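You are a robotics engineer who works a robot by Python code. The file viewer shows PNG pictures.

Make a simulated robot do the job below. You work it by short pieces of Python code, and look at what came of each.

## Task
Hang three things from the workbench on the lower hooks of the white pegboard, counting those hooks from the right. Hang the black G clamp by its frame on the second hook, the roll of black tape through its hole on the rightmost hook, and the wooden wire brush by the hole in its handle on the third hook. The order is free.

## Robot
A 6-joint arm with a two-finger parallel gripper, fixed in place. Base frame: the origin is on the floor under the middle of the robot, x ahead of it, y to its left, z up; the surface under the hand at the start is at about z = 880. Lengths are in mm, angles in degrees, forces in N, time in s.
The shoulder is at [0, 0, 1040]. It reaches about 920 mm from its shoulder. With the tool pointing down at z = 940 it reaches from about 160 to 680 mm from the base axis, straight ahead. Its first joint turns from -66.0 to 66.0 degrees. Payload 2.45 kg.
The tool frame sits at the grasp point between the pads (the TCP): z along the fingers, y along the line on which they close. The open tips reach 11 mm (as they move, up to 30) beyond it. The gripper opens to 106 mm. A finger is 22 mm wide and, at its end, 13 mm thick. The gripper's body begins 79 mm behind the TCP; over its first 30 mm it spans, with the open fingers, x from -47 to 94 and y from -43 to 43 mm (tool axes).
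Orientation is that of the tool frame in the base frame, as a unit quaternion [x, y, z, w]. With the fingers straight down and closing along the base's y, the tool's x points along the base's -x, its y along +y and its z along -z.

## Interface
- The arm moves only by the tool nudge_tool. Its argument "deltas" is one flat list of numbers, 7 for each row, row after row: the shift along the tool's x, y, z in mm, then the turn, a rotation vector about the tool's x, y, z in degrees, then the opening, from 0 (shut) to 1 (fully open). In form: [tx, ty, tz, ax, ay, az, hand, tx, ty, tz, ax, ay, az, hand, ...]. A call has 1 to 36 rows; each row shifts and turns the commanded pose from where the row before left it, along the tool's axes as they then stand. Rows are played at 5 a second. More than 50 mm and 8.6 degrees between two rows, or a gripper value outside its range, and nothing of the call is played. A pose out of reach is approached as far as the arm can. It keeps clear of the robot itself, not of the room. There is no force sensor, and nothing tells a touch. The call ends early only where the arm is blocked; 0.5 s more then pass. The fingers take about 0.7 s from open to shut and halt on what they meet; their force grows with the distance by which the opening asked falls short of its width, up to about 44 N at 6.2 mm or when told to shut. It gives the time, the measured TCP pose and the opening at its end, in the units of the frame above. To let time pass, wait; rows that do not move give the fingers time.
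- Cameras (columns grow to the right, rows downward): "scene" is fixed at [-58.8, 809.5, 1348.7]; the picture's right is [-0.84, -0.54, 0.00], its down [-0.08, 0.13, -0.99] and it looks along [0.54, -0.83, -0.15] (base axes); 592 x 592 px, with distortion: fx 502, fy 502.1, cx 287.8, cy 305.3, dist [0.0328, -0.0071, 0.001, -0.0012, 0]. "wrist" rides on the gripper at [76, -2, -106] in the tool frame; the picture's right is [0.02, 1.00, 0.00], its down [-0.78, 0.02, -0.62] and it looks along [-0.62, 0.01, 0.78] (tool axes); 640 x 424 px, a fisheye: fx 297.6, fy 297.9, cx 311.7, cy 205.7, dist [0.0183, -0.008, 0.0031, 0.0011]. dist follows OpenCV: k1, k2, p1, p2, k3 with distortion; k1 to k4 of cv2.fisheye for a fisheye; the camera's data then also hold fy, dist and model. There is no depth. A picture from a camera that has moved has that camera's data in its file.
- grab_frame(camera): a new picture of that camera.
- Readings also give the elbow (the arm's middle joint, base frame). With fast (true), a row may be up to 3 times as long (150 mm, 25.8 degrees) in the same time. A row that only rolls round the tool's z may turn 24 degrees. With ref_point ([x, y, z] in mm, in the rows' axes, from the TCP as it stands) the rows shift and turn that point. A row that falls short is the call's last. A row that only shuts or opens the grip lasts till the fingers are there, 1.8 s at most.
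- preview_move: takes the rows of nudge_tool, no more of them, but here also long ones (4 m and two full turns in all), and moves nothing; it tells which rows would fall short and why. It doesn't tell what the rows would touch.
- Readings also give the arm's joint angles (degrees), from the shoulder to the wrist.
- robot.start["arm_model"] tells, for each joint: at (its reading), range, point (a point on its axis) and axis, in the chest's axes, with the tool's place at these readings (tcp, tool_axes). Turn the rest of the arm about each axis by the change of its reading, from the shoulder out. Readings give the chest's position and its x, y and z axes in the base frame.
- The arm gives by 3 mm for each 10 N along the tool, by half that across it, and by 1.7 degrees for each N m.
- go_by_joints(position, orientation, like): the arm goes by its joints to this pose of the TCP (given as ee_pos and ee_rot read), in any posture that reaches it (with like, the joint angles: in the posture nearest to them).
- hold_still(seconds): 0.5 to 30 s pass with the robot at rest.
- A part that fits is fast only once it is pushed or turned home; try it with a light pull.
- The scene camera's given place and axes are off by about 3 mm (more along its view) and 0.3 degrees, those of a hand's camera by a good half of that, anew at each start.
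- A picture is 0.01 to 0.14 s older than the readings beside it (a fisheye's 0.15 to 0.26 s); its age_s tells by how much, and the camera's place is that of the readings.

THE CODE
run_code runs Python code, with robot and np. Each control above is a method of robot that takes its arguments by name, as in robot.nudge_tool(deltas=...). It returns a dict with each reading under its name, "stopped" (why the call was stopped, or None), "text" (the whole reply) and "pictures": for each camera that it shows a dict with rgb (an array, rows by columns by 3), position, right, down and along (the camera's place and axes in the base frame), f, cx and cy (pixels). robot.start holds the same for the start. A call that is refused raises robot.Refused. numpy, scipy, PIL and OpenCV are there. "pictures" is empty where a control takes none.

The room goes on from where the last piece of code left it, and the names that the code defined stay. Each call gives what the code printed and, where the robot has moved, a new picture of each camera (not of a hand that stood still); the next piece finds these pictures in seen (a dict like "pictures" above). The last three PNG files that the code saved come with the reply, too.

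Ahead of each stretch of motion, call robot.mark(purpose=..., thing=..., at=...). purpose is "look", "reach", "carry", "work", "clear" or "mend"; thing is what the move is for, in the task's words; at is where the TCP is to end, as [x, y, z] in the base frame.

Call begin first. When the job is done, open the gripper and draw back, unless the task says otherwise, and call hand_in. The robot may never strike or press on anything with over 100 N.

Request:
begin()

```text
The code runs in /workdir/runs/start0.
time: 0.0
ee_pos: [252.2, -102.4, 1373.3]
ee_rot: [0.0, 1.0, 0.0, 0.0]
width: 106.0
joint angles: [22.0, 4.6, 0.0, 30.5, 0.0, 90.0, -22.0]
elbow: [21.9, -7.5, 1352.8]
chest position: [0.3, -0.7, 1040.4]
chest axes: [[1.0, 0.0, 0.0], [0.0, 1.0, 0.0], [0.0, 0.0, 1.0]]
at 0 s; pictures: scene, wrist
```

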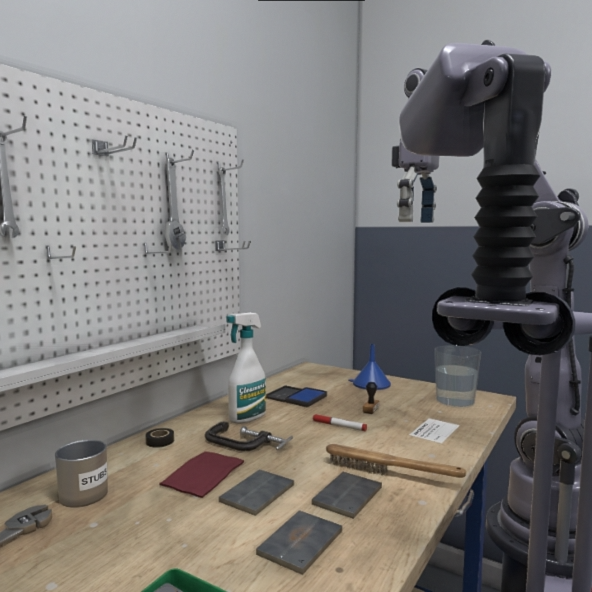

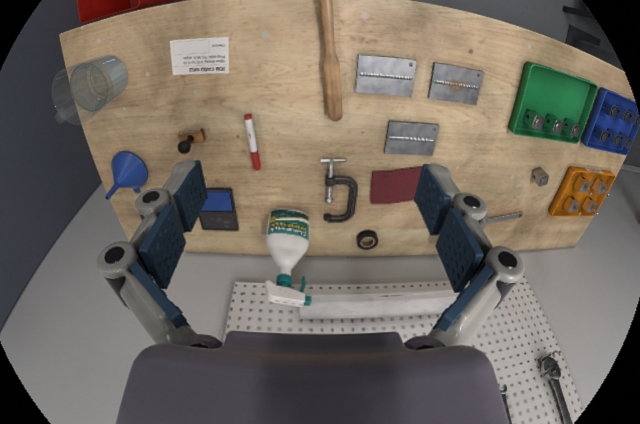

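```python
import json, cv2, os
from PIL import Image
s=robot.start
for k,v in s.items():
    if k!='pictures': print(k, v)
for c,p in s['pictures'].items():
    print(c,{k:(v if k!='rgb' else v.shape) for k,v in p.items()})
print(os.getcwd(), os.listdir('.'))
def save(name,img,scale=1,box=None):
    im=Image.fromarray(np.asarray(img).astype(np.uint8))
    if box: im=im.crop(box)
    if scale!=1: im=im.resize((int(im.width*scale),int(im.height*scale)),Image.LANCZOS)
    im.save(name)
save('a.png',s['pictures']['scene']['rgb'],4,(0,90,280,380))
save('b.png',s['pictures']['scene']['rgb'],3,(120,300,520,592))
save('c.png',s['pictures']['wrist']['rgb'],2)
```

```text
stopped None
text time: 0.0
ee_pos: [252.2, -102.4, 1373.3]
ee_rot: [0.0, 1.0, 0.0, 0.0]
width: 106.0
joint angles: [22.0, 4.6, 0.0, 30.5, 0.0, 90.0, -22.0]
elbow: [21.9, -7.5, 1352.8]
chest position: [0.3, -0.7, 1040.4]
chest axes: [[1.0, 0.0, 0.0], [0.0, 1.0, 0.0], [0.0, 0.0, 1.0]]
time 0.0
ee_pos [252.2, -102.4, 1373.3]
ee_rot [0.0, 1.0, 0.0, 0.0]
width 106.0
joint angles [22.0, 4.6, 0.0, 30.5, 0.0, 90.0, -22.0]
elbow [21.9, -7.5, 1352.8]
chest position [0.3, -0.7, 1040.4]
chest axes [[1.0, 0.0, 0.0], [0.0, 1.0, 0.0], [0.0, 0.0, 1.0]]
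arm_model {'at': [21.98, 4.59, 0.0, 30.54, 0.0, 90.0, -21.98], 'range': [[-64.0, 64.0], [-52.0, 84.0], [0.0, 0.0], [28.0, 167.0], [-164.0, 164.0], [-115.0, 115.0], [-172.0, 172.0]], 'point': [[0.0, 0.0, -115.0], [0.0, 0.0, 0.0], [6.9, -2.8, 93.3], [23.2, -9.4, 311.0], [158.8, -64.1, 559.1], [251.6, -101.6, 559.1], [251.6, -101.6, 495.1]], 'axis': [[0.0, 0.0, -1.0], [0.0, 0.0, 0.0], [0.0, 0.0, 0.0], [0.0, 0.0, 0.0], [0.9273, -0.3744, 0.0], [0.3744, 0.9273, -0.0001], [0.0, -0.0001, -1.0]], 'slides': [False, False, False, False, False, False, False], 'tcp': [251.6, -101.6, 333.1], 'tool_axes': [[-1.0, 0.0, 0.0], [0.0, 1.0, -0.0001], [0.0, -0.0001, -1.0]]}
scene {'position': array([ -58.8,  809.5, 1348.7]), 'right': array([-0.8404, -0.542 ,  0.    ]), 'down': array([-0.0808,  0.1253, -0.9888]), 'along': array([ 0.5359, -0.831 , -0.1491]), 'f': 502.0, 'cx': 287.8, 'cy': 305.3, 'fy': 502.1, 'dist': array([ 0.0328, -0.0071,  0.001 , -0.0012,  0.    ]), 'model': 'radial', 'age_s': 0.09, 'rgb': (592, 592, 3)}
wrist {'position': array([ 175.3, -102.5, 1479.2]), 'right': array([-2.130e-02,  9.998e-01,  1.000e-04]), 'down': array([0.7845, 0.0166, 0.6199]), 'along': array([ 0.6198,  0.0133, -0.7847]), 'f': 297.6, 'cx': 311.7, 'cy': 205.7, 'fy': 297.9, 'dist': array([ 0.0183, -0.008 ,  0.0031,  0.0011]), 'model': 'fisheye', 'age_s': 0.208, 'rgb': (424, 640, 3)}
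/workdir/runs/start0 ['now.json', '.link', '.new', '.mark', '.shown', 'printed.txt', 'pics']
at 0 s; pictures: a.png, b.png, c.png
```

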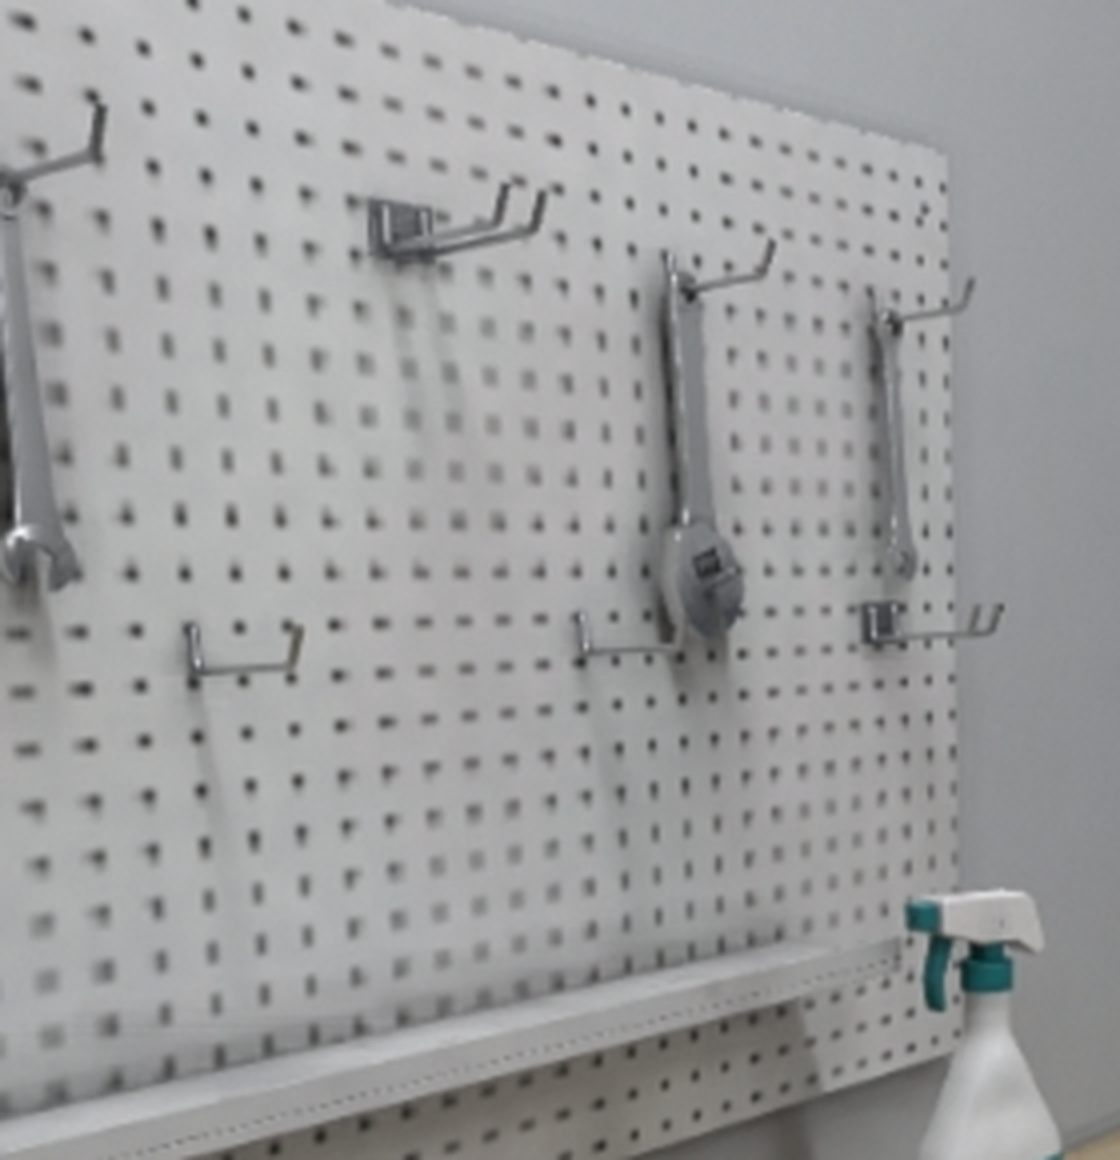

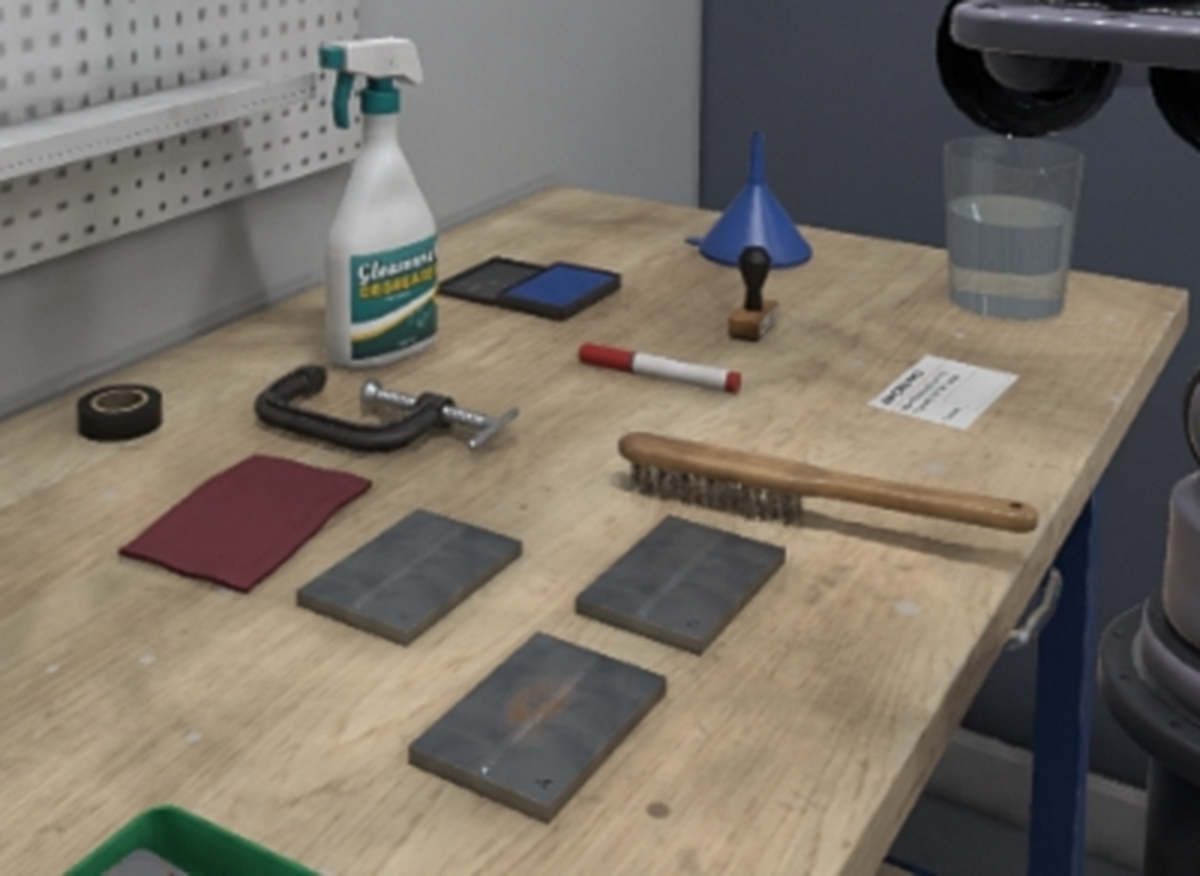

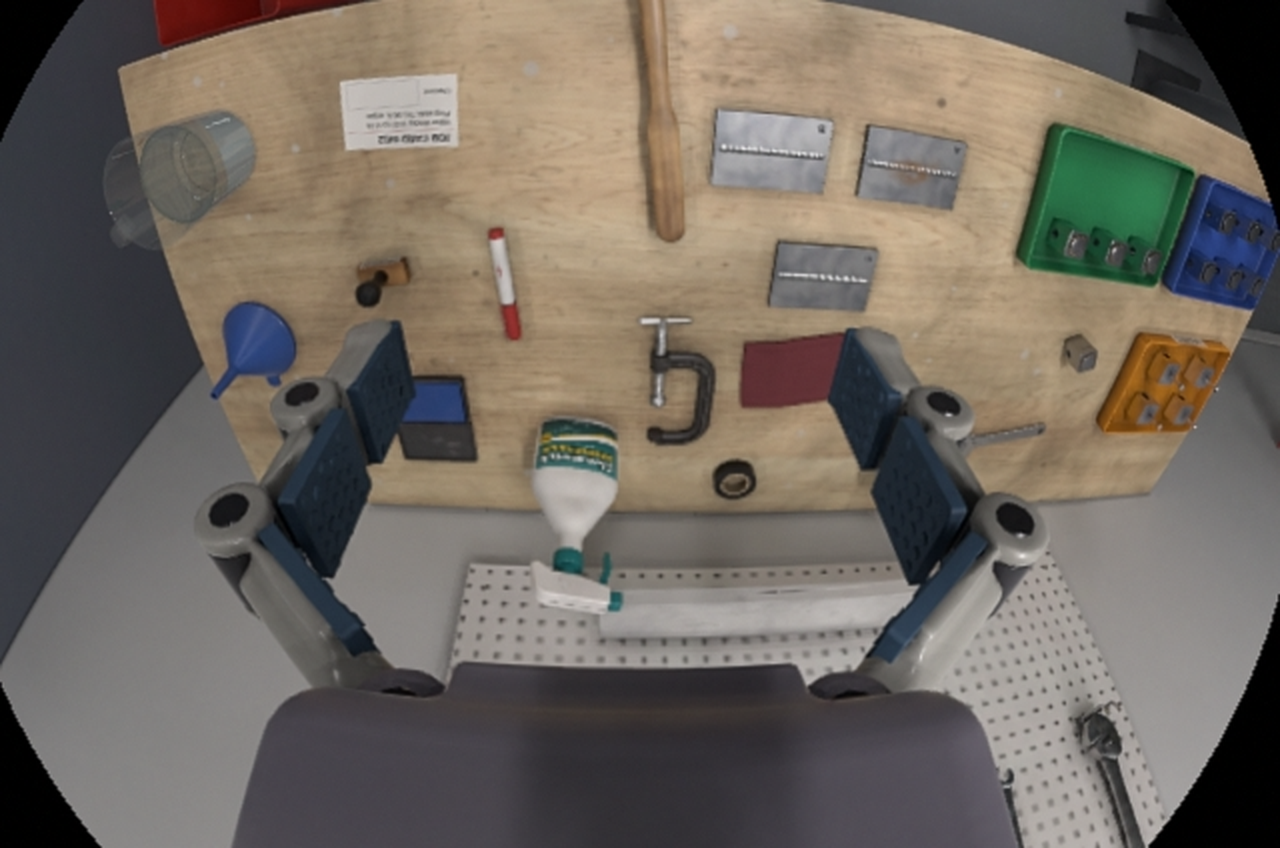

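```python
from scipy.spatial.transform import Rotation as Rot
from scipy.optimize import least_squares
np.set_printoptions(precision=1,suppress=True,linewidth=150)
def camR(p): return np.array([p['right'],p['down'],p['along']]).T
def ray(p,uv):
    K=np.array([[p['f'],0,p['cx']],[0,p['fy'],p['cy']],[0,0,1.]])
    pt=np.array(uv,float).reshape(-1,1,2)
    if p['model']=='fisheye':
        x=(pt[:,0,0]-p['cx'])/p['f']; y=(pt[:,0,1]-p['cy'])/p['fy']
        td=np.hypot(x,y); th=td.copy(); k=p['dist']
        for _ in range(20):
            th=td/(1+k[0]*th**2+k[1]*th**4+k[2]*th**6+k[3]*th**8)
        s_=np.sin(th)/np.maximum(td,1e-9)
        d=np.stack([x*s_,y*s_,np.cos(th)],1)
    else:
        n=cv2.undistortPoints(pt,K,np.array(p['dist']))[:,0]
        d=np.c_[n,np.ones(len(n))]
    d=d@camR(p).T
    d/=np.linalg.norm(d,axis=1)[:,None]
    return d[0] if np.ndim(uv)==1 else d
def proj(p,X):
    X=np.array(X,float); one=X.ndim==1
    c=(X.reshape(-1,3)-p['position'])@camR(p)
    k=p['dist']
    if p['model']=='fisheye':
        r=np.hypot(c[:,0],c[:,1]); th=np.arctan2(r,c[:,2])
        td=th*(1+k[0]*th**2+k[1]*th**4+k[2]*th**6+k[3]*th**8)
        x=c[:,0]/np.maximum(r,1e-9)*td; y=c[:,1]/np.maximum(r,1e-9)*td
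    else:
        a=c[:,0]/c[:,2]; b=c[:,1]/c[:,2]; r2=a*a+b*b
        g=1+k[0]*r2+k[1]*r2**2+k[4]*r2**3
        x=a*g+2*k[2]*a*b+k[3]*(r2+2*a*a); y=b*g+k[2]*(r2+2*b*b)+2*k[3]*a*b
    o=np.stack([x*p['f']+p['cx'],y*p['fy']+p['cy']],1)
    return o[0] if one else o
def onplane(p,uv,val,ax=2):
    d=ray(p,uv); o=np.array(p['position'])
    t=(val-o[ax])/d[...,ax]
    return o+d*(t[...,None] if np.ndim(t) else t)
def tri(*obs):
    A=np.zeros((3,3)); b=np.zeros(3)
    for p,uv in obs:
        d=ray(p,uv); M=np.eye(3)-np.outer(d,d); A+=M; b+=M@p['position']
    X=np.linalg.solve(A,b)
    return X,[np.round(proj(p,X)-np.array(uv),1) for p,uv in obs]
def zoom(name,p,box,scale,marks=None,grid=10,gamma=1.0):
    img=p['rgb'] if isinstance(p,dict) else p
    img=np.asarray(img)
    if gamma!=1: img=(255*(img/255.)**gamma).astype(np.uint8)
    x0,y0,x1,y1=[int(b) for b in box]
    im=np.array(Image.fromarray(img).crop((x0,y0,x1,y1)).resize(((x1-x0)*scale,(y1-y0)*scale),Image.BICUBIC)).copy()
    f=lambda u,v:(int(round((u-x0+.5)*scale)),int(round((v-y0+.5)*scale)))
    if grid:
        for u in range((x0//grid+1)*grid,x1,grid):
            a=f(u,y0); cv2.line(im,(a[0],0),(a[0],8),(255,255,0),1); cv2.putText(im,str(u),(a[0]-12,20),0,0.4,(255,255,0),1)
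        for v in range((y0//grid+1)*grid,y1,grid):
            a=f(x0,v); cv2.line(im,(0,a[1]),(8,a[1]),(255,255,0),1); cv2.putText(im,str(v),(10,a[1]+4),0,0.4,(255,255,0),1)
    if marks is not None:
        for m in np.array(marks).reshape(-1,2): cv2.circle(im,f(*m),2,(255,0,0),-1)
    Image.fromarray(im).save(name)
    return im
S0=s['pictures']['scene']; W0=s['pictures']['wrist']
zoom('a.png',S0,(130,405,310,465),7)
zoom('b.png',W0,(300,145,400,260),9)
zoom('c.png',S0,(130,225,265,275),9)
```

```text
at 0 s; pictures: a.png, b.png, c.png
```

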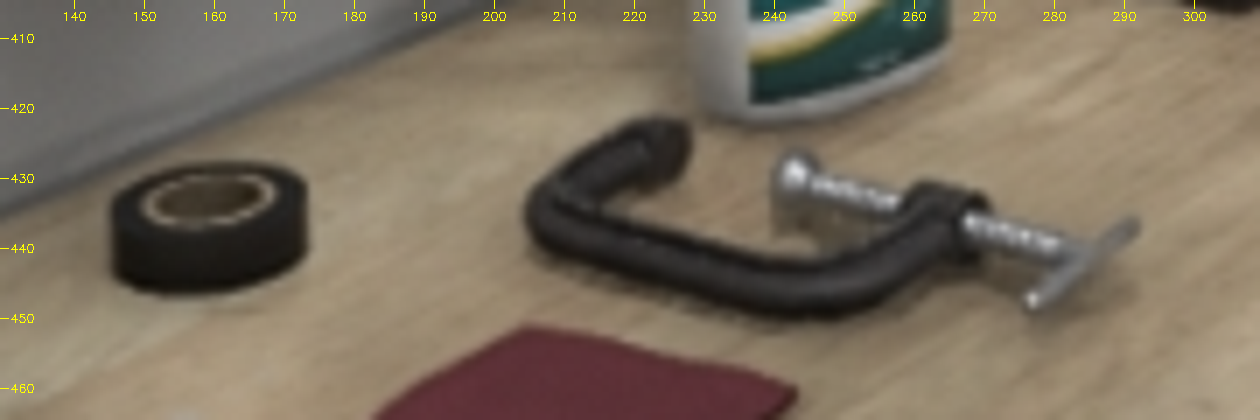

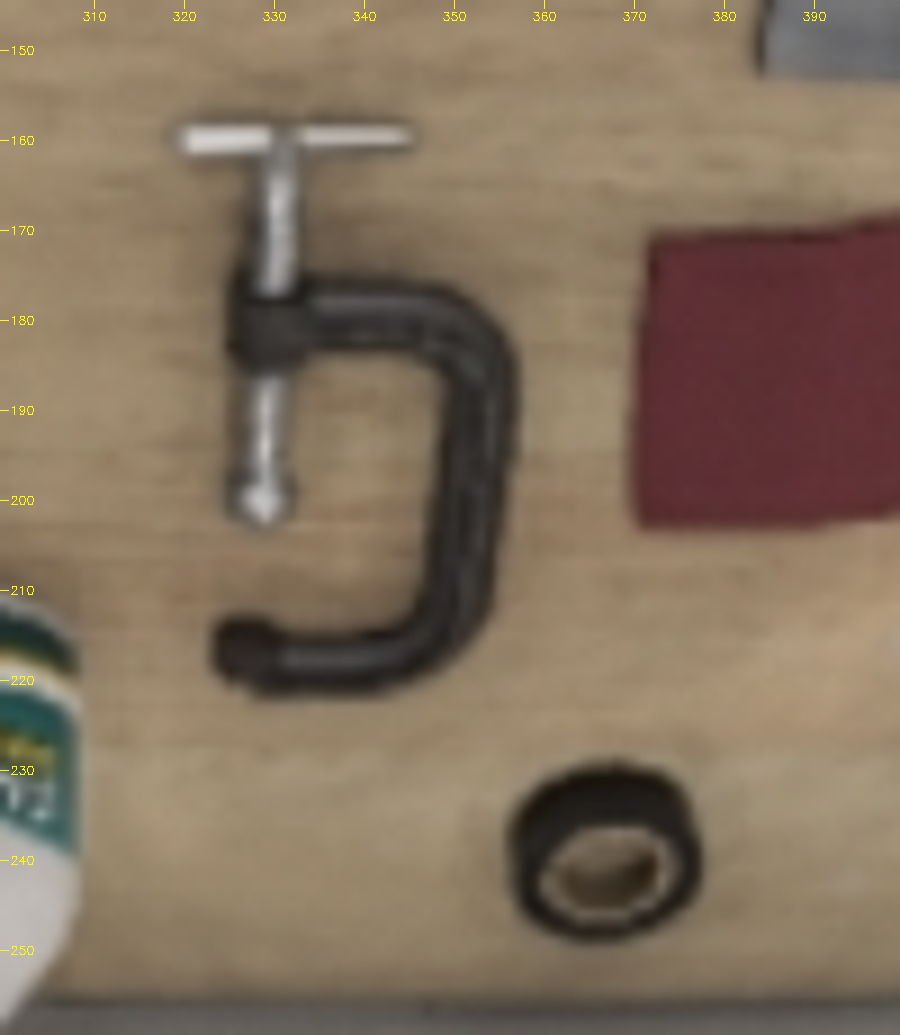

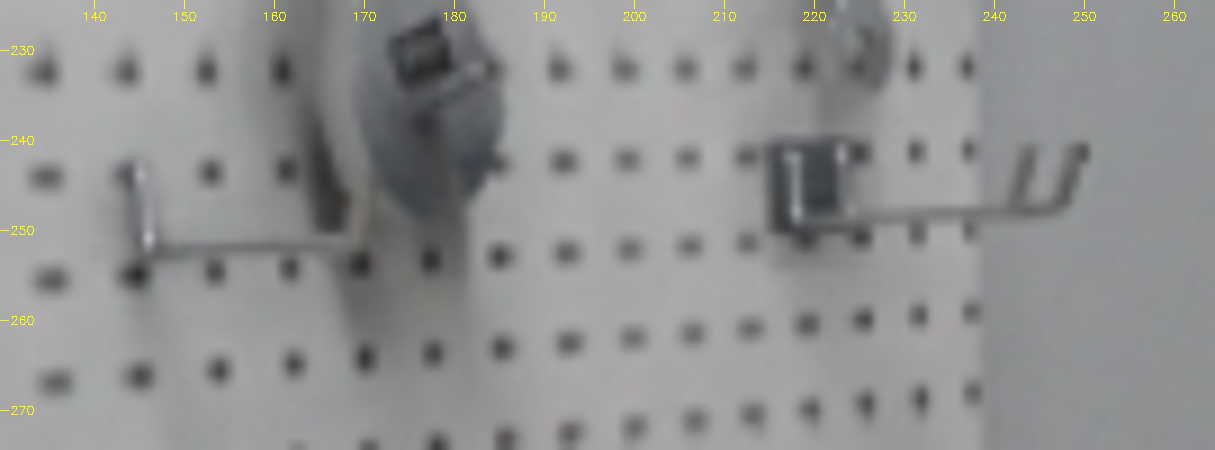

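```python
pts={'tape top':((159.3,433),(366,241.6)),'swivel':((243,429.5),(328.7,200)),'T left':((291,437),(319.5,160)),'T right':((277,447.5),(345,159.6)),
'boss':((264,436),(329.8,180.5)),'anvil':((223.5,426),(326.5,216.5)),'cloth1':((204.5,451),(370.3,203)),'cloth2':((243.3,461),(371.7,170.5)),
'brush tip':((327,448.5),(335,120))}
for k,(a,b) in pts.items(): print(k,tri((S0,a),(W0,b)))
zoom('a.png',S0,(315,430,480,490),7)
zoom('b.png',W0,(215,245,480,345),5)
zoom('c.png',S0,(0,215,120,300),9)
```

```text
tape top (array([762.5,  63.1, 897.2]), [array([0.6, 0.6]), array([0.2, 0.7])])
swivel (array([616.3, -51.1, 898.6]), [array([0.3, 0.3]), array([0.1, 0.4])])
T left (array([504.7, -77.9, 897.4]), [array([0.1, 0.1]), array([0. , 0.1])])
T right (array([503. , -20.4, 895.4]), [array([0.1, 0.1]), array([0. , 0.1])])
boss (array([559.2, -51.8, 896.6]), [array([-0., -0.]), array([ 0., -0.])])
anvil (array([674.9, -53. , 893.1]), [array([0.5, 0.4]), array([0.2, 0.6])])
cloth1 (array([634.1,  57.8, 885. ]), [array([0.4, 0.4]), array([0.1, 0.4])])
cloth2 (array([538.1,  48.1, 883.5]), [array([0.6, 0.4]), array([0.2, 0.6])])
brush tip (array([401.8, -50.4, 907.4]), [array([-0.6, -0.3]), array([-0.1, -0.6])])
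at 0 s; pictures: a.png, b.png, c.png
```

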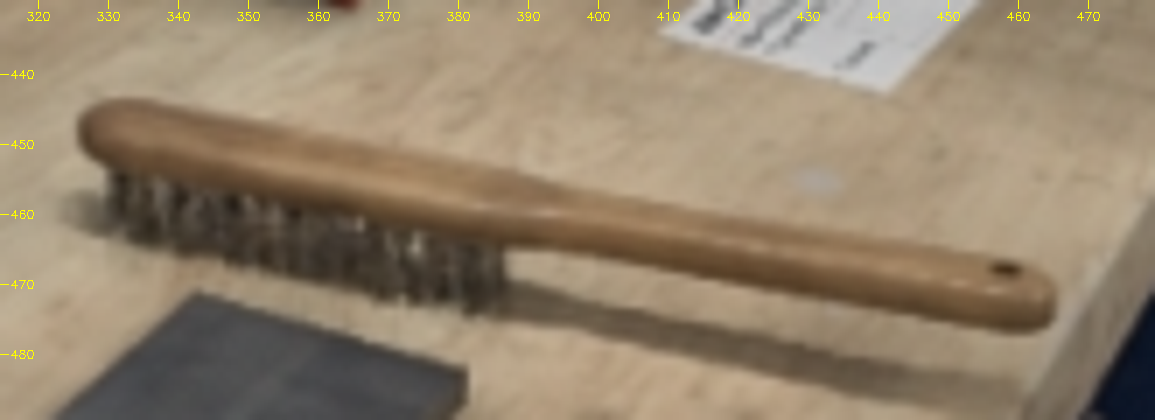

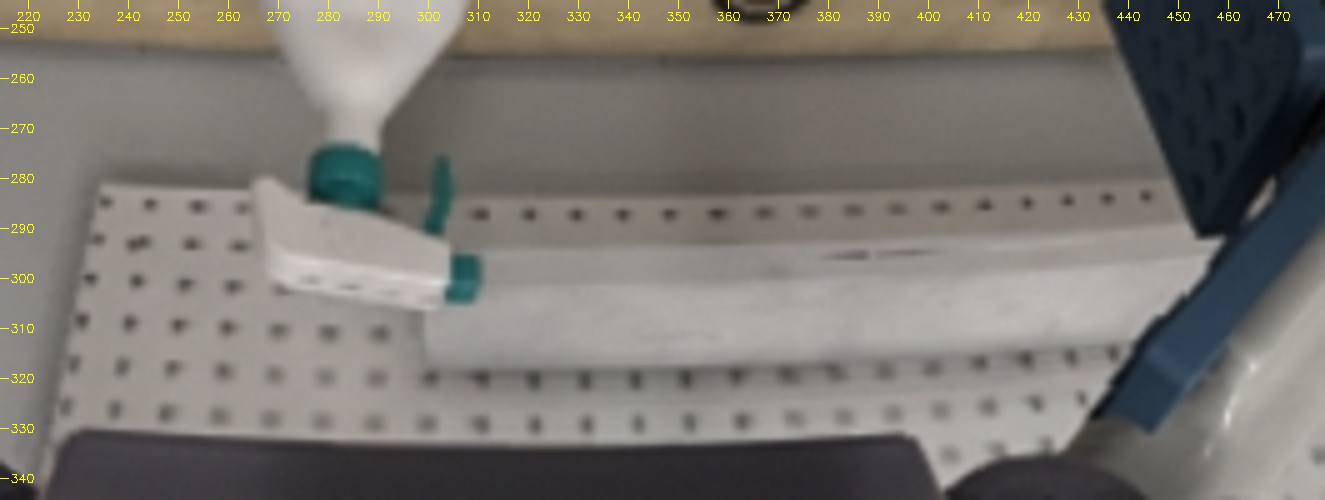

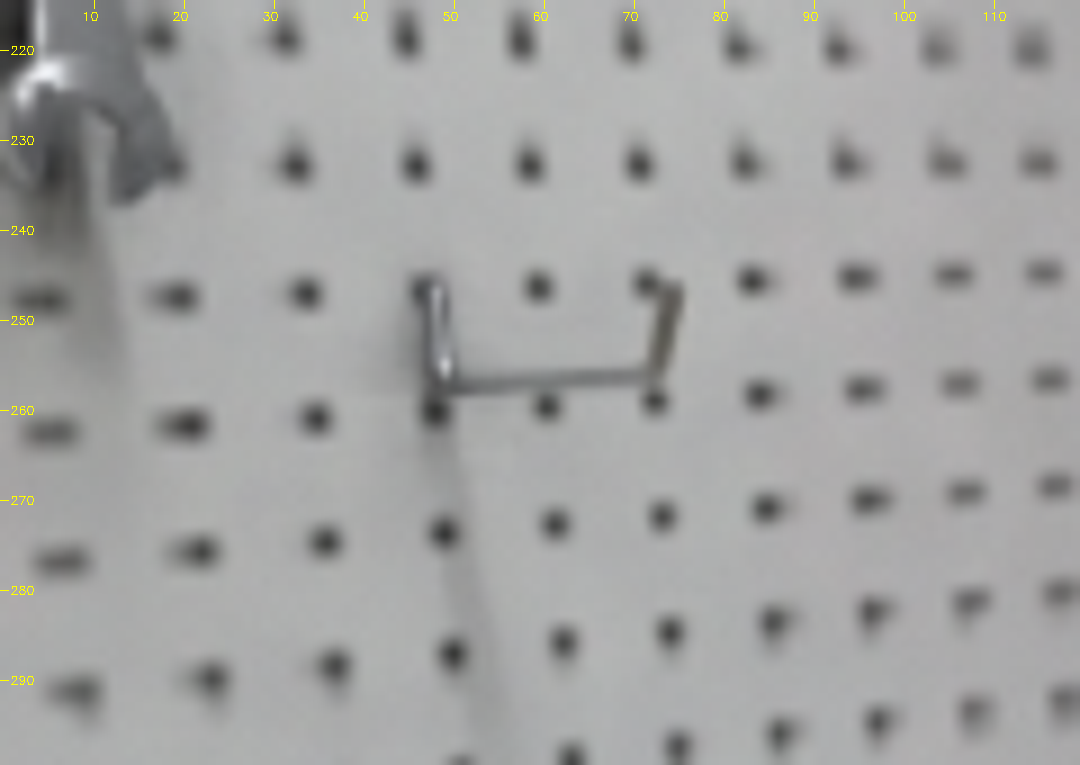

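```python
print(tri((S0,(241,352)),(W0,(234.3,281))))
from scipy import ndimage as ndi
def holes(p,mask,s1=1.0,s2=3.0,th=10):
    g=cv2.cvtColor(p['rgb'],cv2.COLOR_RGB2GRAY).astype(float)
    d=ndi.gaussian_filter(g,s2)-ndi.gaussian_filter(g,s1)
    mx=(d==ndi.maximum_filter(d,5))&(d>th)&mask
    out=[]
    for v,u in zip(*np.nonzero(mx)):
        if u<3 or v<3 or u>g.shape[1]-4 or v>g.shape[0]-4: continue
        w=np.clip(d[v-2:v+3,u-2:u+3],0,None)**2
        yy,xx=np.mgrid[-2:3,-2:3]
        out.append((u+(w*xx).sum()/w.sum(),v+(w*yy).sum()/w.sum()))
    return np.array(out)
m=np.zeros((592,592),np.uint8); cv2.fillPoly(m,[np.array([(0,68),(237,127),(240,352),(0,420)])],1)
hs=holes(S0,m>0,th=6); print(len(hs))
m=np.zeros((424,640),np.uint8); cv2.fillPoly(m,[np.array([(233,281),(455,279),(430,345),(400,328),(223,330)])],1); cv2.fillPoly(m,[np.array([(520,285),(585,423),(510,423),(470,335)])],1)
hw=holes(W0,m>0,th=6); print(len(hw))
import matplotlib
```

```text
(array([ 814.7, -297.4, 1001.9]), [array([-0., -0.]), array([-0. , -0.1])])
626
246
Traceback (most recent call last):
  File "code4", line 19, in <module>
    import matplotlib
ModuleNotFoundError: No module named 'matplotlib'
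at 0 s; pictures: none, as the robot has not moved
```

```python
def gridfit(obs,x0,pitch=None,free_yaw=True):
    def f(q):
        xb,y0,z0,pt,yaw=q
        if pitch: pt=pitch
        if not free_yaw: yaw=0
        r=[]
        for p,h in obs:
            n=np.array([np.cos(yaw),np.sin(yaw),0]); u=np.array([-np.sin(yaw),np.cos(yaw),0]); O=np.array([xb,y0,z0])
            d=ray(p,h); t=((O-p['position'])@n)/(d@n); X=p['position']+d*t[:,None]
            i=np.round((X-O)@u/pt); j=np.round((X-O)[:,2]/pt)
            G=O+i[:,None]*u*pt+j[:,None]*np.array([0,0,pt])
            r.append((proj(p,G)-h).ravel())
        return np.concatenate(r)
    r=least_squares(f,x0,loss='soft_l1',f_scale=0.4,x_scale=[1,1,1,.05,.002])
    return r.x,np.median(np.abs(r.fun))
np.set_printoptions(precision=3)
for xb in (805,810,815,820,825):
    X=onplane(S0,(237.2,241.3),xb,0)
    print(gridfit([(S0,hs)],[xb,X[1],X[2],25.4,0],pitch=25.4))
for xb in (805,810,815,820,825):
    X=onplane(W0,(235.5,285),xb,0)
    print(gridfit([(W0,hw)],[xb,X[1],X[2],25.4,0],pitch=25.4))
np.set_printoptions(precision=1)
for nm,uv in {'h3 base':(49,257.5),'h3 top':(47.5,246.5),'h2 base':(146,252.6),'h1a':(218,249),'h1b':(223.5,248.5)}.items():
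    print(nm,onplane(S0,uv,812,0))
```

```text
(array([1043.309, -583.91 , 1301.71 ,   27.974,   -0.398]), np.float64(1.5522257785762505))
(array([ 1749.18 , -1494.7  ,  1325.235,    25.363,    -1.264]), np.float64(0.8363288899268753))
(array([ 824.008, -298.614, 1316.909,   25.492,   -0.002]), np.float64(0.17977797891541059))
(array([ 824.008, -298.614, 1316.909,  -57.517,   -0.002]), np.float64(0.17979286743489808))
(array([ 824.008, -298.614, 1316.909,   25.4  ,   -0.002]), np.float64(0.17979777211900227))
(array([ 814.843, -292.564, 1015.499,   24.339,    0.02 ]), np.float64(1.116726236656092))
(array([ 814.843, -292.564, 1015.499,   25.396,    0.02 ]), np.float64(1.1167280650325324))
(array([ 884.238, -306.033,  977.588,   24.851,    0.057]), np.float64(0.949730321120569))
(array([ 825.811, -294.564, 1006.917,   25.4  ,    0.001]), np.float64(0.2052770915191502))
(array([ 825.443, -294.565, 1006.957,   96.836,    0.001]), np.float64(0.20862870244741316))
h3 base [ 812.   265.4 1297.3]
h3 top [ 812.   266.7 1317.3]
h2 base [ 812.    38.3 1297.9]
h1a [ 812.  -203.6 1298.3]
h1b [ 812.  -225.8 1298.9]
at 0 s; pictures: none, as the robot has not moved
```

```python
for nm,uv in {'h3 hole':(47.8,260),'h2 hole':(144.6,255),'h1a hole':(219,250.7),'h1b':(225.3,250.6)}.items():
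    print(nm,onplane(S0,uv,824,0))
y3=onplane(S0,(47.8,260),824,0)[1]; y2=onplane(S0,(144.6,255),824,0)[1]; y1=onplane(S0,(219,250.7),824,0)[1]
for nm,y,l in (('h3',y3,[(48,246),(49,257.5),(72.3,256),(74.3,246.2)]),('h2',y2,[(145,243),(146,252.6),(168.5,251.3),(170.5,243)]),('h1a',y1,[(217.5,241.5),(218,249),(242.3,247.7),(244.3,240.8)]),('h1b',y1-25.4,[(223,241),(223.5,248.5),(247.5,247.4),(249.7,240.6)])):
    print(nm); print(onplane(S0,l,y,1))
print('brush hole',[onplane(S0,(458,467.7),z) for z in (910,915,920,925)])
print('brush end',[onplane(S0,(465,472),z) for z in (905,910,915)])
print('brush W',onplane(W0,[(335,119),(332.5,65),(328,30),(326,0),(320.5,0),(331.8,0),(327.5,100),(341.5,100)],912))
print('bottle', tri((S0,(229,318)),(W0,(309,300))), tri((S0,(260,327)),(W0,(266,281))))
print('bottle base', onplane(W0,[(272,210),(308,211)],882),onplane(S0,[(232,421),(265,412)],882))
print('bench edge', onplane(W0,[(400,255.5),(320,255.5)],881),onplane(S0,[(516,397),(440,540),(410,590)],881))
print('shelf', tri((S0,(223,325)),(W0,(299,318))))
zoom('a.png',S0,(0,300,280,430),4)
zoom('b.png',S0,(380,120,480,240),8)
```

```text
h3 hole [ 824.   260.6 1292.1]
h2 hole [ 824.    31.9 1292. ]
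h1a hole [ 824.  -221.5 1292.9]
h1b [ 824.  -247.4 1292.3]
h3
[[ 820.2  260.6 1317.9]
 [ 819.7  260.6 1296.8]
 [ 749.8  260.6 1301.6]
 [ 742.2  260.6 1319.1]]
h2
[[ 821.    31.9 1318.7]
 [ 819.1   31.9 1297.5]
 [ 748.9   31.9 1302. ]
 [ 741.9   31.9 1319.9]]
h1a
[[ 828.5 -221.5 1317.2]
 [ 827.3 -221.5 1297.4]
 [ 745.6 -221.5 1302.4]
 [ 738.8 -221.5 1320.2]]
h1b
[[ 830.9 -246.9 1318. ]
 [ 829.7 -246.9 1297.9]
 [ 748.2 -246.9 1302.4]
 [ 740.7 -246.9 1320.2]]
brush hole [array([ 154.3, -105.7,  910. ]), array([151.9, -95.3, 915. ]), array([149.5, -84.9, 920. ]), array([147. , -74.4, 925. ])]
brush end [array([ 141.6, -106. ,  905. ]), array([139.3, -95.7, 910. ]), array([137.1, -85.4, 915. ])]
brush W [[399.1 -50.5 912. ]
 [287.9 -61.2 912. ]
 [221.  -72.2 912. ]
 [164.9 -77.6 912. ]
 [165.3 -87.2 912. ]
 [164.5 -67.5 912. ]
 [359.  -67.5 912. ]
 [357.9 -40.  912. ]]
bottle (array([ 688.8,  -96.5, 1140.7]), [array([0.6, 0.8]), array([0.3, 1. ])]) (array([ 665.8, -185.8, 1109. ]), [array([-0.1, -0.1]), array([-0. , -0.2])])
bottle base [[ 663.4 -195.3  882. ]
 [ 664.7 -101.6  882. ]] [[ 698.4 -111.1  882. ]
 [ 665.6 -205.1  882. ]]
bench edge [[837.4 183.9 881. ]
 [836.3 -63.6 881. ]] [[ 142.8 -691.1  881. ]
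 [ 130.7   87.9  881. ]
 [ 132.9  216.3  881. ]]
shelf (array([ 742. , -121.5, 1131.1]), [array([-3.7, -5.9]), array([-1.5, -7.6])])
at 0 s; pictures: a.png, b.png
```

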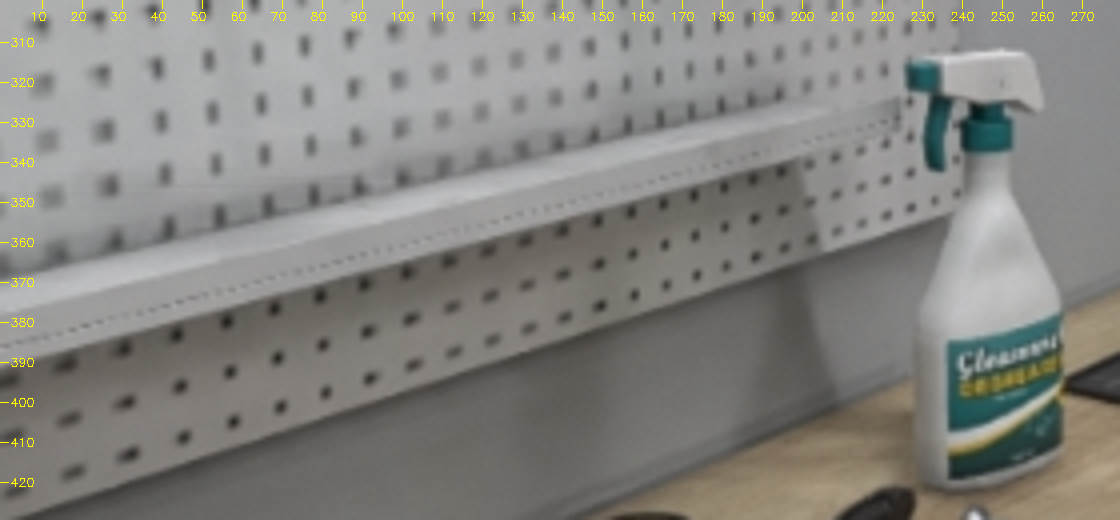

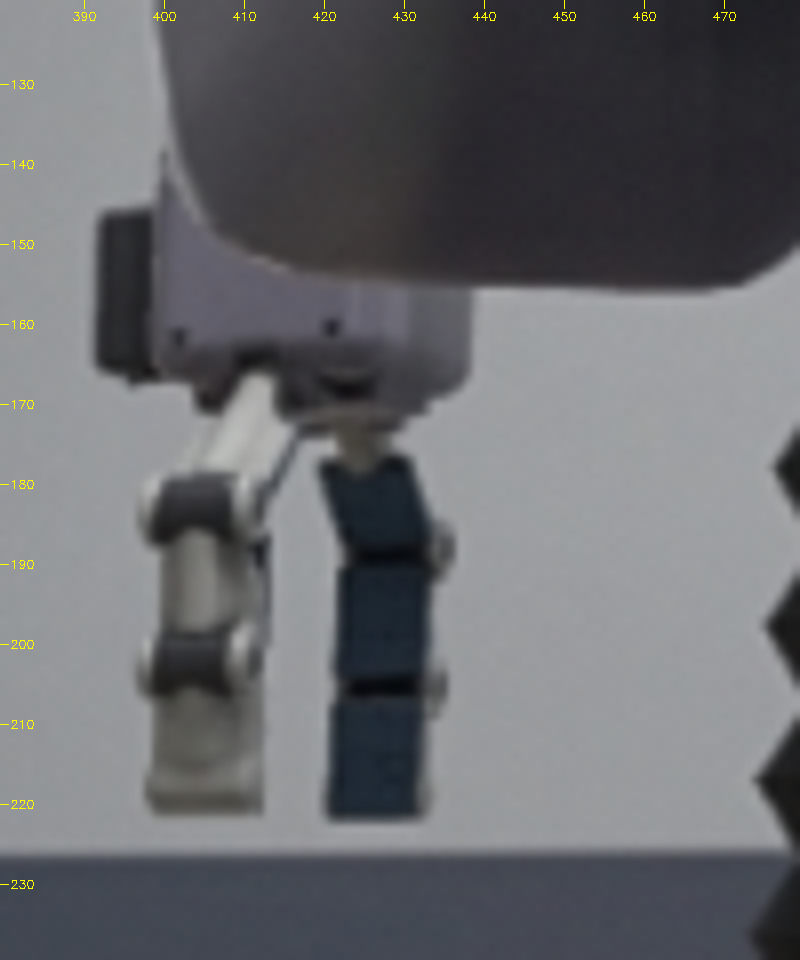

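```python
print('back edge W',onplane(W0,[(299,318),(350,317.8),(420,315)],825.5,0))
print('back edge S',onplane(S0,[(0,368),(100,345.5),(195,326)],824,0))
# lines along y: intersect in xz
def xz(a,b):
    d1=ray(S0,a)[[0,2]]; d2=ray(W0,b)[[0,2]]; o1=S0['position'][[0,2]]; o2=W0['position'][[0,2]]
    t=np.linalg.solve(np.c_[d1,-d2],o2-o1); return o1+d1*t[0]
print(xz((0,378),(350,301.3)),xz((0,390),(350,293.5)))
for z in (1090,1100,1105,1110): print(z,onplane(W0,(350,301.3),z),onplane(S0,(0,378),z),onplane(S0,(222,325),z))
zoom('a.png',S0,(0,340,80,410),12,gamma=2)
zoom('b.png',S0,(170,305,250,360),12,gamma=2)
zoom('c.png',W0,(280,275,380,335),10,gamma=2)
```

```text
back edge W [[ 825.5 -119.9 1102.1]
 [ 825.5    6.4 1101.5]
 [ 825.5  190.9 1103. ]]
back edge S [[ 824.   361.2 1110.1]
 [ 824.   159.9 1110. ]
 [ 824.  -122.4 1105.1]]
[ 715.3 1124.1] [ 709.7 1107.3]
1090 [ 767.1    0.3 1090. ] [ 832.6  358.2 1090. ] [ 826.4 -230.5 1090. ]
1100 [ 751.9   -2.4 1100. ] [ 798.2  375.7 1100. ] [ 792.2 -190.3 1100. ]
1105 [ 744.3   -3.7 1105. ] [ 781.   384.4 1105. ] [ 775.1 -170.2 1105. ]
1110 [ 736.7   -5.  1110. ] [ 763.7  393.1 1110. ] [ 758.  -150.1 1110. ]
at 0 s; pictures: a.png, b.png, c.png
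```

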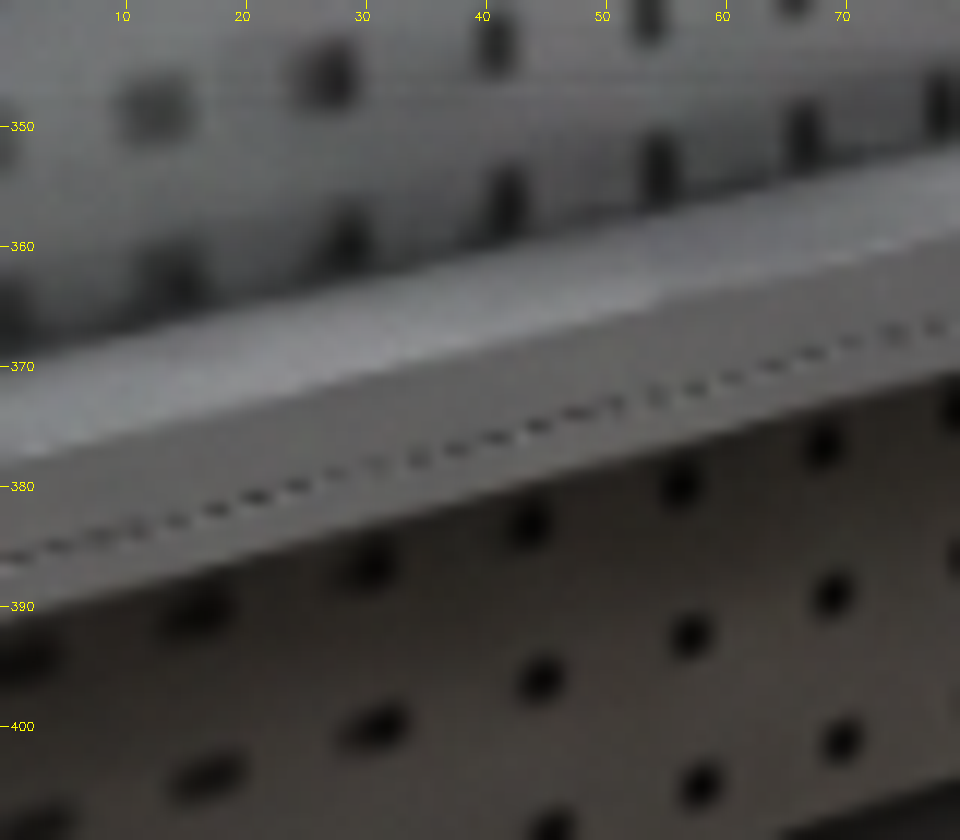

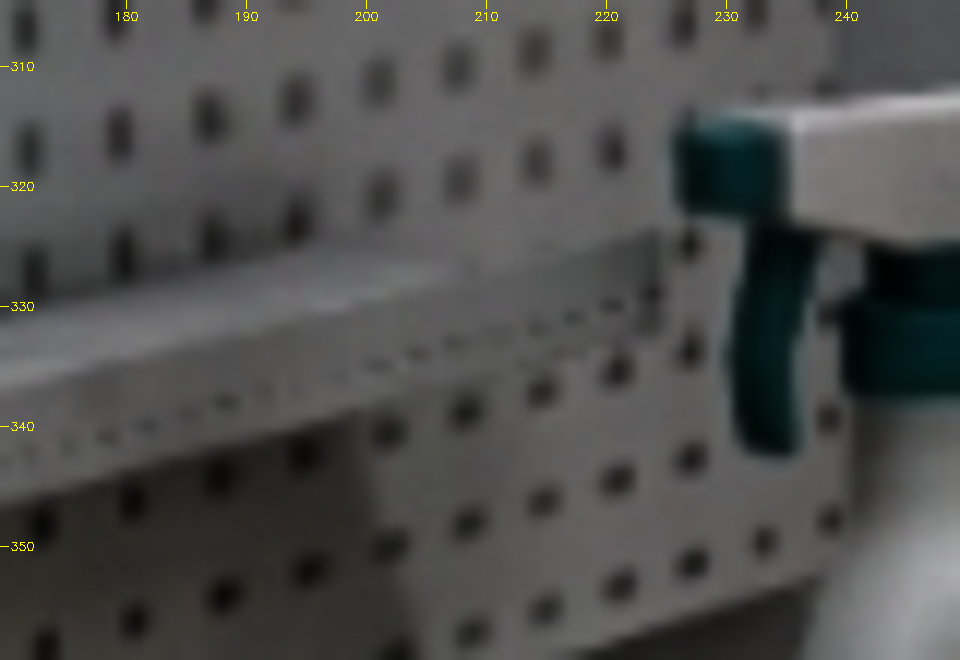

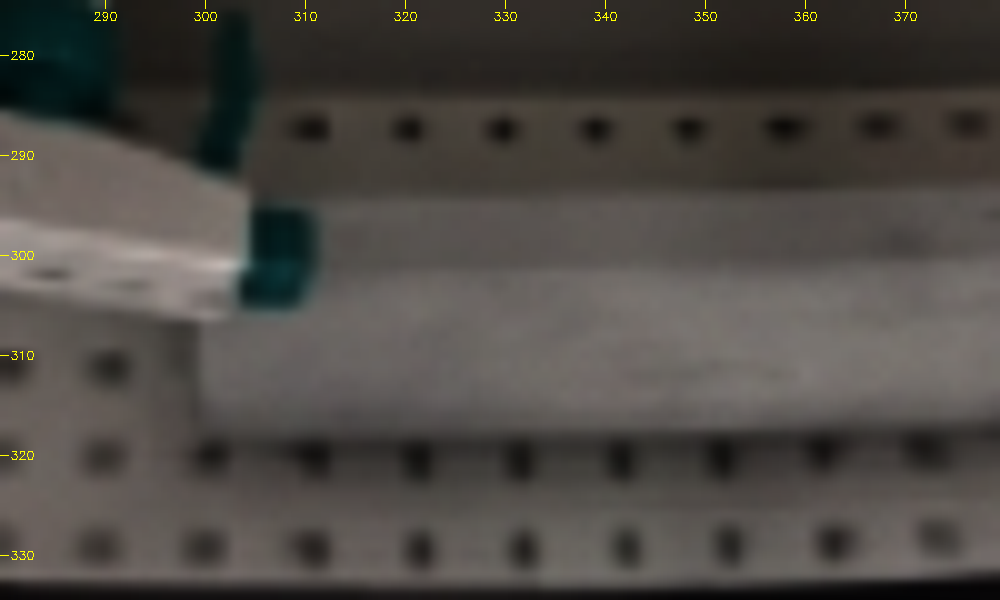

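```python
print('lip corner',onplane(S0,(224.3,323.5),-123,1),onplane(S0,(224.3,332),-123,1))
from scipy.interpolate import CubicSpline, PchipInterpolator
from scipy.spatial.transform import Slerp, RotationSpline
def RX(a): return Rot.from_euler('x',a,degrees=True)
def RY(a): return Rot.from_euler('y',a,degrees=True)
def RZ(a): return Rot.from_euler('z',a,degrees=True)
def ori(pitch=0,yaw=0,roll=0): return RZ(yaw)*RY(180-pitch)*RZ(roll)
SH=np.array([0.3,-0.7,1040.4])
def fk(q):
    q1,q2,_,q4,q5,q6,q7=q; r=312*np.sin(np.radians(q2))+288*np.sin(np.radians(q4))+100
    z=312*np.cos(np.radians(q2))+288*np.cos(np.radians(q4))
    R=RZ(-q1)*RX(q5)*RY(q6+90)*RZ(q7)
    return SH+RZ(-q1).apply([r,0,z])+R.apply([0,0,226]),R
def ik(p,R,prev):
    w=np.array(p)-R.apply([0,0,226])-SH
    q1=-np.degrees(np.arctan2(w[1],w[0])); r=np.hypot(w[0],w[1])-100; z=w[2]; L=np.hypot(r,z)
    if L>600: return np.full(7,np.nan)
    a=np.degrees(np.arctan2(r,z))
    q2=a-np.degrees(np.arccos((312**2+L*L-288**2)/(2*312*L))); q4=a+np.degrees(np.arccos((288**2+L*L-312**2)/(2*288*L)))
    M=RZ(q1)*R; t=M.apply([0,0,1]); best=None
    for sg in (1,-1):
        q6=sg*np.degrees(np.arccos(np.clip(t[0],-1,1))); q5=np.degrees(np.arctan2(sg*t[1],-sg*t[2]))
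        q7=((RX(q5)*RY(q6+90)).inv()*M).as_rotvec(degrees=True)[2]
        q7+=360*np.round((prev[6]-q7)/360); q5+=360*np.round((prev[4]-q5)/360)
        q=np.array([q1,q2,0,q4,q5,q6,q7]); c=np.abs(q-prev)[4:].sum()
        if best is None or c<best[0]: best=(c,q)
    return best[1]
print(fk(s['joint angles'])[0])
ST=dict(p=np.array(s['ee_pos']),R=Rot.from_quat(s['ee_rot']),g=1.0,q=np.array(s['joint angles']))
def path(wps,vmax=40,wmax=7.0,ease=2.5,start=None):
    """smooth path through waypoints (p,R,g); returns list of poses, one per row"""
    st=start or (ST['p'],ST['R'],ST['g'])
    W=[st]+list(wps)
    P=np.array([w[0] for w in W],float); Rs=Rot.concatenate([w[1] for w in W]); G=np.array([w[2] for w in W],float)
    seg=[max(np.linalg.norm(P[i+1]-P[i])/vmax,np.degrees((Rs[i].inv()*Rs[i+1]).magnitude())/wmax,1e-3) for i in range(len(W)-1)]
    t=np.r_[0,np.cumsum(seg)]
    fp=PchipInterpolator(t,P); fr=Slerp(t,Rs); fg=PchipInterpolator(t,G)
    u=np.linspace(0,t[-1],600); pp=fp(u); rr=fr(u)
    c=np.maximum(np.linalg.norm(np.diff(pp,axis=0),axis=1)/vmax,np.degrees((rr[:-1].inv()*rr[1:]).magnitude())/wmax)
    c=np.r_[0,np.cumsum(c+1e-9)]; T=c[-1]
    n=max(int(np.ceil(T+ease)),1); k=np.arange(n)+.5
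    v=np.minimum(1,np.minimum(k,n-k)/max(ease,1e-6)); sN=np.cumsum(v)/v.sum()*T
    uu=np.clip(np.interp(sN,c,u),0,t[-1])
    return [(fp(x),fr(x),float(np.clip(fg(x),0,1))) for x in uu]
def torows(poses,start=None):
    p,R=(ST['p'],ST['R']) if start is None else start[:2]; out=[]
    for P,Q,g in poses:
        out.append(np.r_[R.inv().apply(P-p),(R.inv()*Q).as_rotvec(degrees=True),g]); p,R=P,Q
    return np.array(out)
def joints(poses,q=None,every=1):
    q=ST['q'] if q is None else q; out=[]
    for P,Q,g in poses:
        q2=ik(P,Q,q); out.append(q2)
        if not np.isnan(q2[0]): q=q2
    return np.array(out)
def preview(poses):
    r=robot.preview_move(deltas=[float(x) for x in torows(poses).ravel()]); print(r['text'])
LOG=[]
def go(poses):
    for i in range(0,len(poses),36):
        ch=poses[i:i+36]
        r=robot.nudge_tool(deltas=[float(x) for x in torows(ch).ravel()])
        ST.update(p=np.array(ch[-1][0]),R=ch[-1][1],g=ch[-1][2],q=np.array(r['joint angles']),last=r)
        e=np.array(r['ee_pos'])-ST['p']; er=(Rot.from_quat(r['ee_rot'])*ST['R'].inv()).as_rotvec(degrees=True)
        print('t',r['time'],'pos',r['ee_pos'],'err',e,er,'w',r['width'],'q',r['joint angles'],'stopped',r['stopped'])
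        if r['stopped']: print(r['text']); break
    return r
def snap(name):
    r=robot.grab_frame(camera='wrist'); w=r['pictures']['wrist']; sc=robot.grab_frame(camera='scene')['pictures']['scene']
    l=r if 'ee_pos' in r else ST['last']
    F[name]=dict(w=w,s=sc,p=np.array(l['ee_pos']),R=Rot.from_quat(l['ee_rot']),width=l['width'],cp=ST['p'].copy(),cR=ST['R'])
    return F[name]
F={'0':dict(w=W0,s=S0,p=np.array(s['ee_pos']),R=Rot.from_quat(s['ee_rot']),width=106)}
print('clamp spine',onplane(W0,[(353,186),(351.8,198),(350.3,210)],892), onplane(W0,[(348,198),(355.6,198)],892))
pp=path([(np.array([590,4,1010.]),ori(0),0.42)])
print(len(pp)); print(joints(pp)[::3]); preview(pp)
```

```text
lip corner [ 727.5 -123.  1121.2] [ 728. -123. 1100.]
[ 251.7 -102.3 1373.5]
clamp spine [[576.6   5.5 892. ]
 [612.7   6.3 892. ]
 [651.    6.4 892. ]] [[612.9  -3.2 892. ]
 [612.5  15.8 892. ]]
16
[[ 21.3   3.6   0.   32.8   0.   90.  -21.3]
 [ 13.9   0.1   0.   53.3   0.   90.  -13.9]
 [  8.1   5.    0.   71.1   0.   90.   -8.1]
 [  4.   15.7   0.   85.3   0.   90.   -4. ]
 [  1.   30.5   0.   95.    0.   90.   -1. ]
 [ -0.5  41.    0.   98.   -0.   90.    0.5]]
every row is in reach
at 0 s; pictures: scene, wrist
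```

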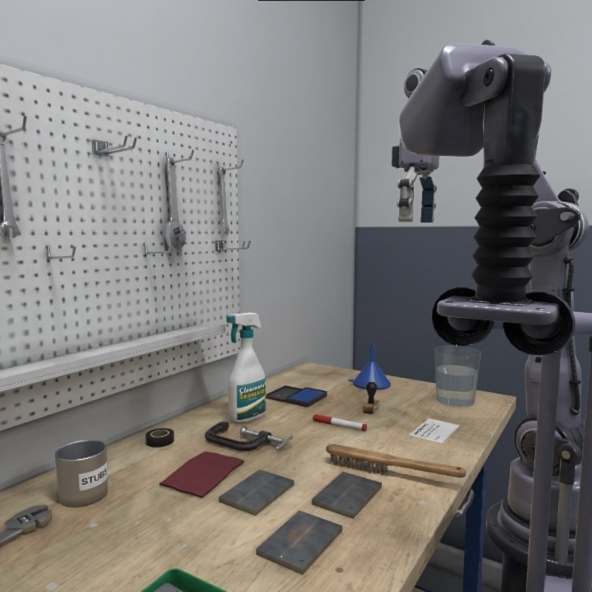

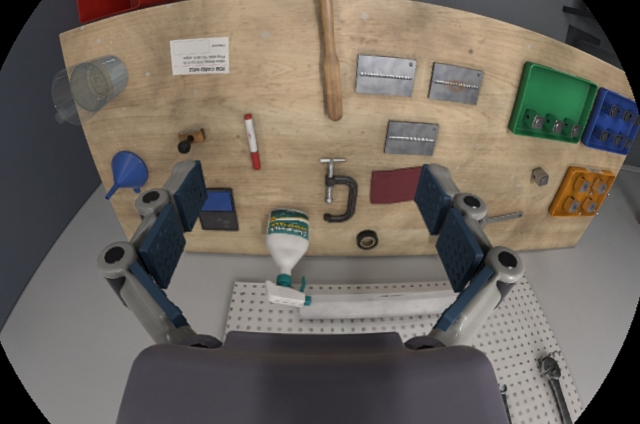

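```python
robot.mark(purpose='reach',thing='black G clamp',at=[606,6,913])
pp=path([(np.array([520,-10,1130.]),ori(0),0.6),(np.array([598,6,990.]),ori(0),0.42)])
go(pp); f=snap('c1')
zoom('a.png',f['w'],(160,60,480,340),4,grid=20)
zoom('b.png',f['s'],(170,280,330,470),6)
```

```text
t 3.6 pos [598.0, 7.8, 988.5] err [ 0.   1.8 -1.5] [ 0.  -0.1 -0.1] w 45.1 q [-0.7, 43.5, 0.0, 100.3, 0.1, 89.9, 0.9] stopped None
at 4 s; pictures: scene, wrist, a.png, b.png
```

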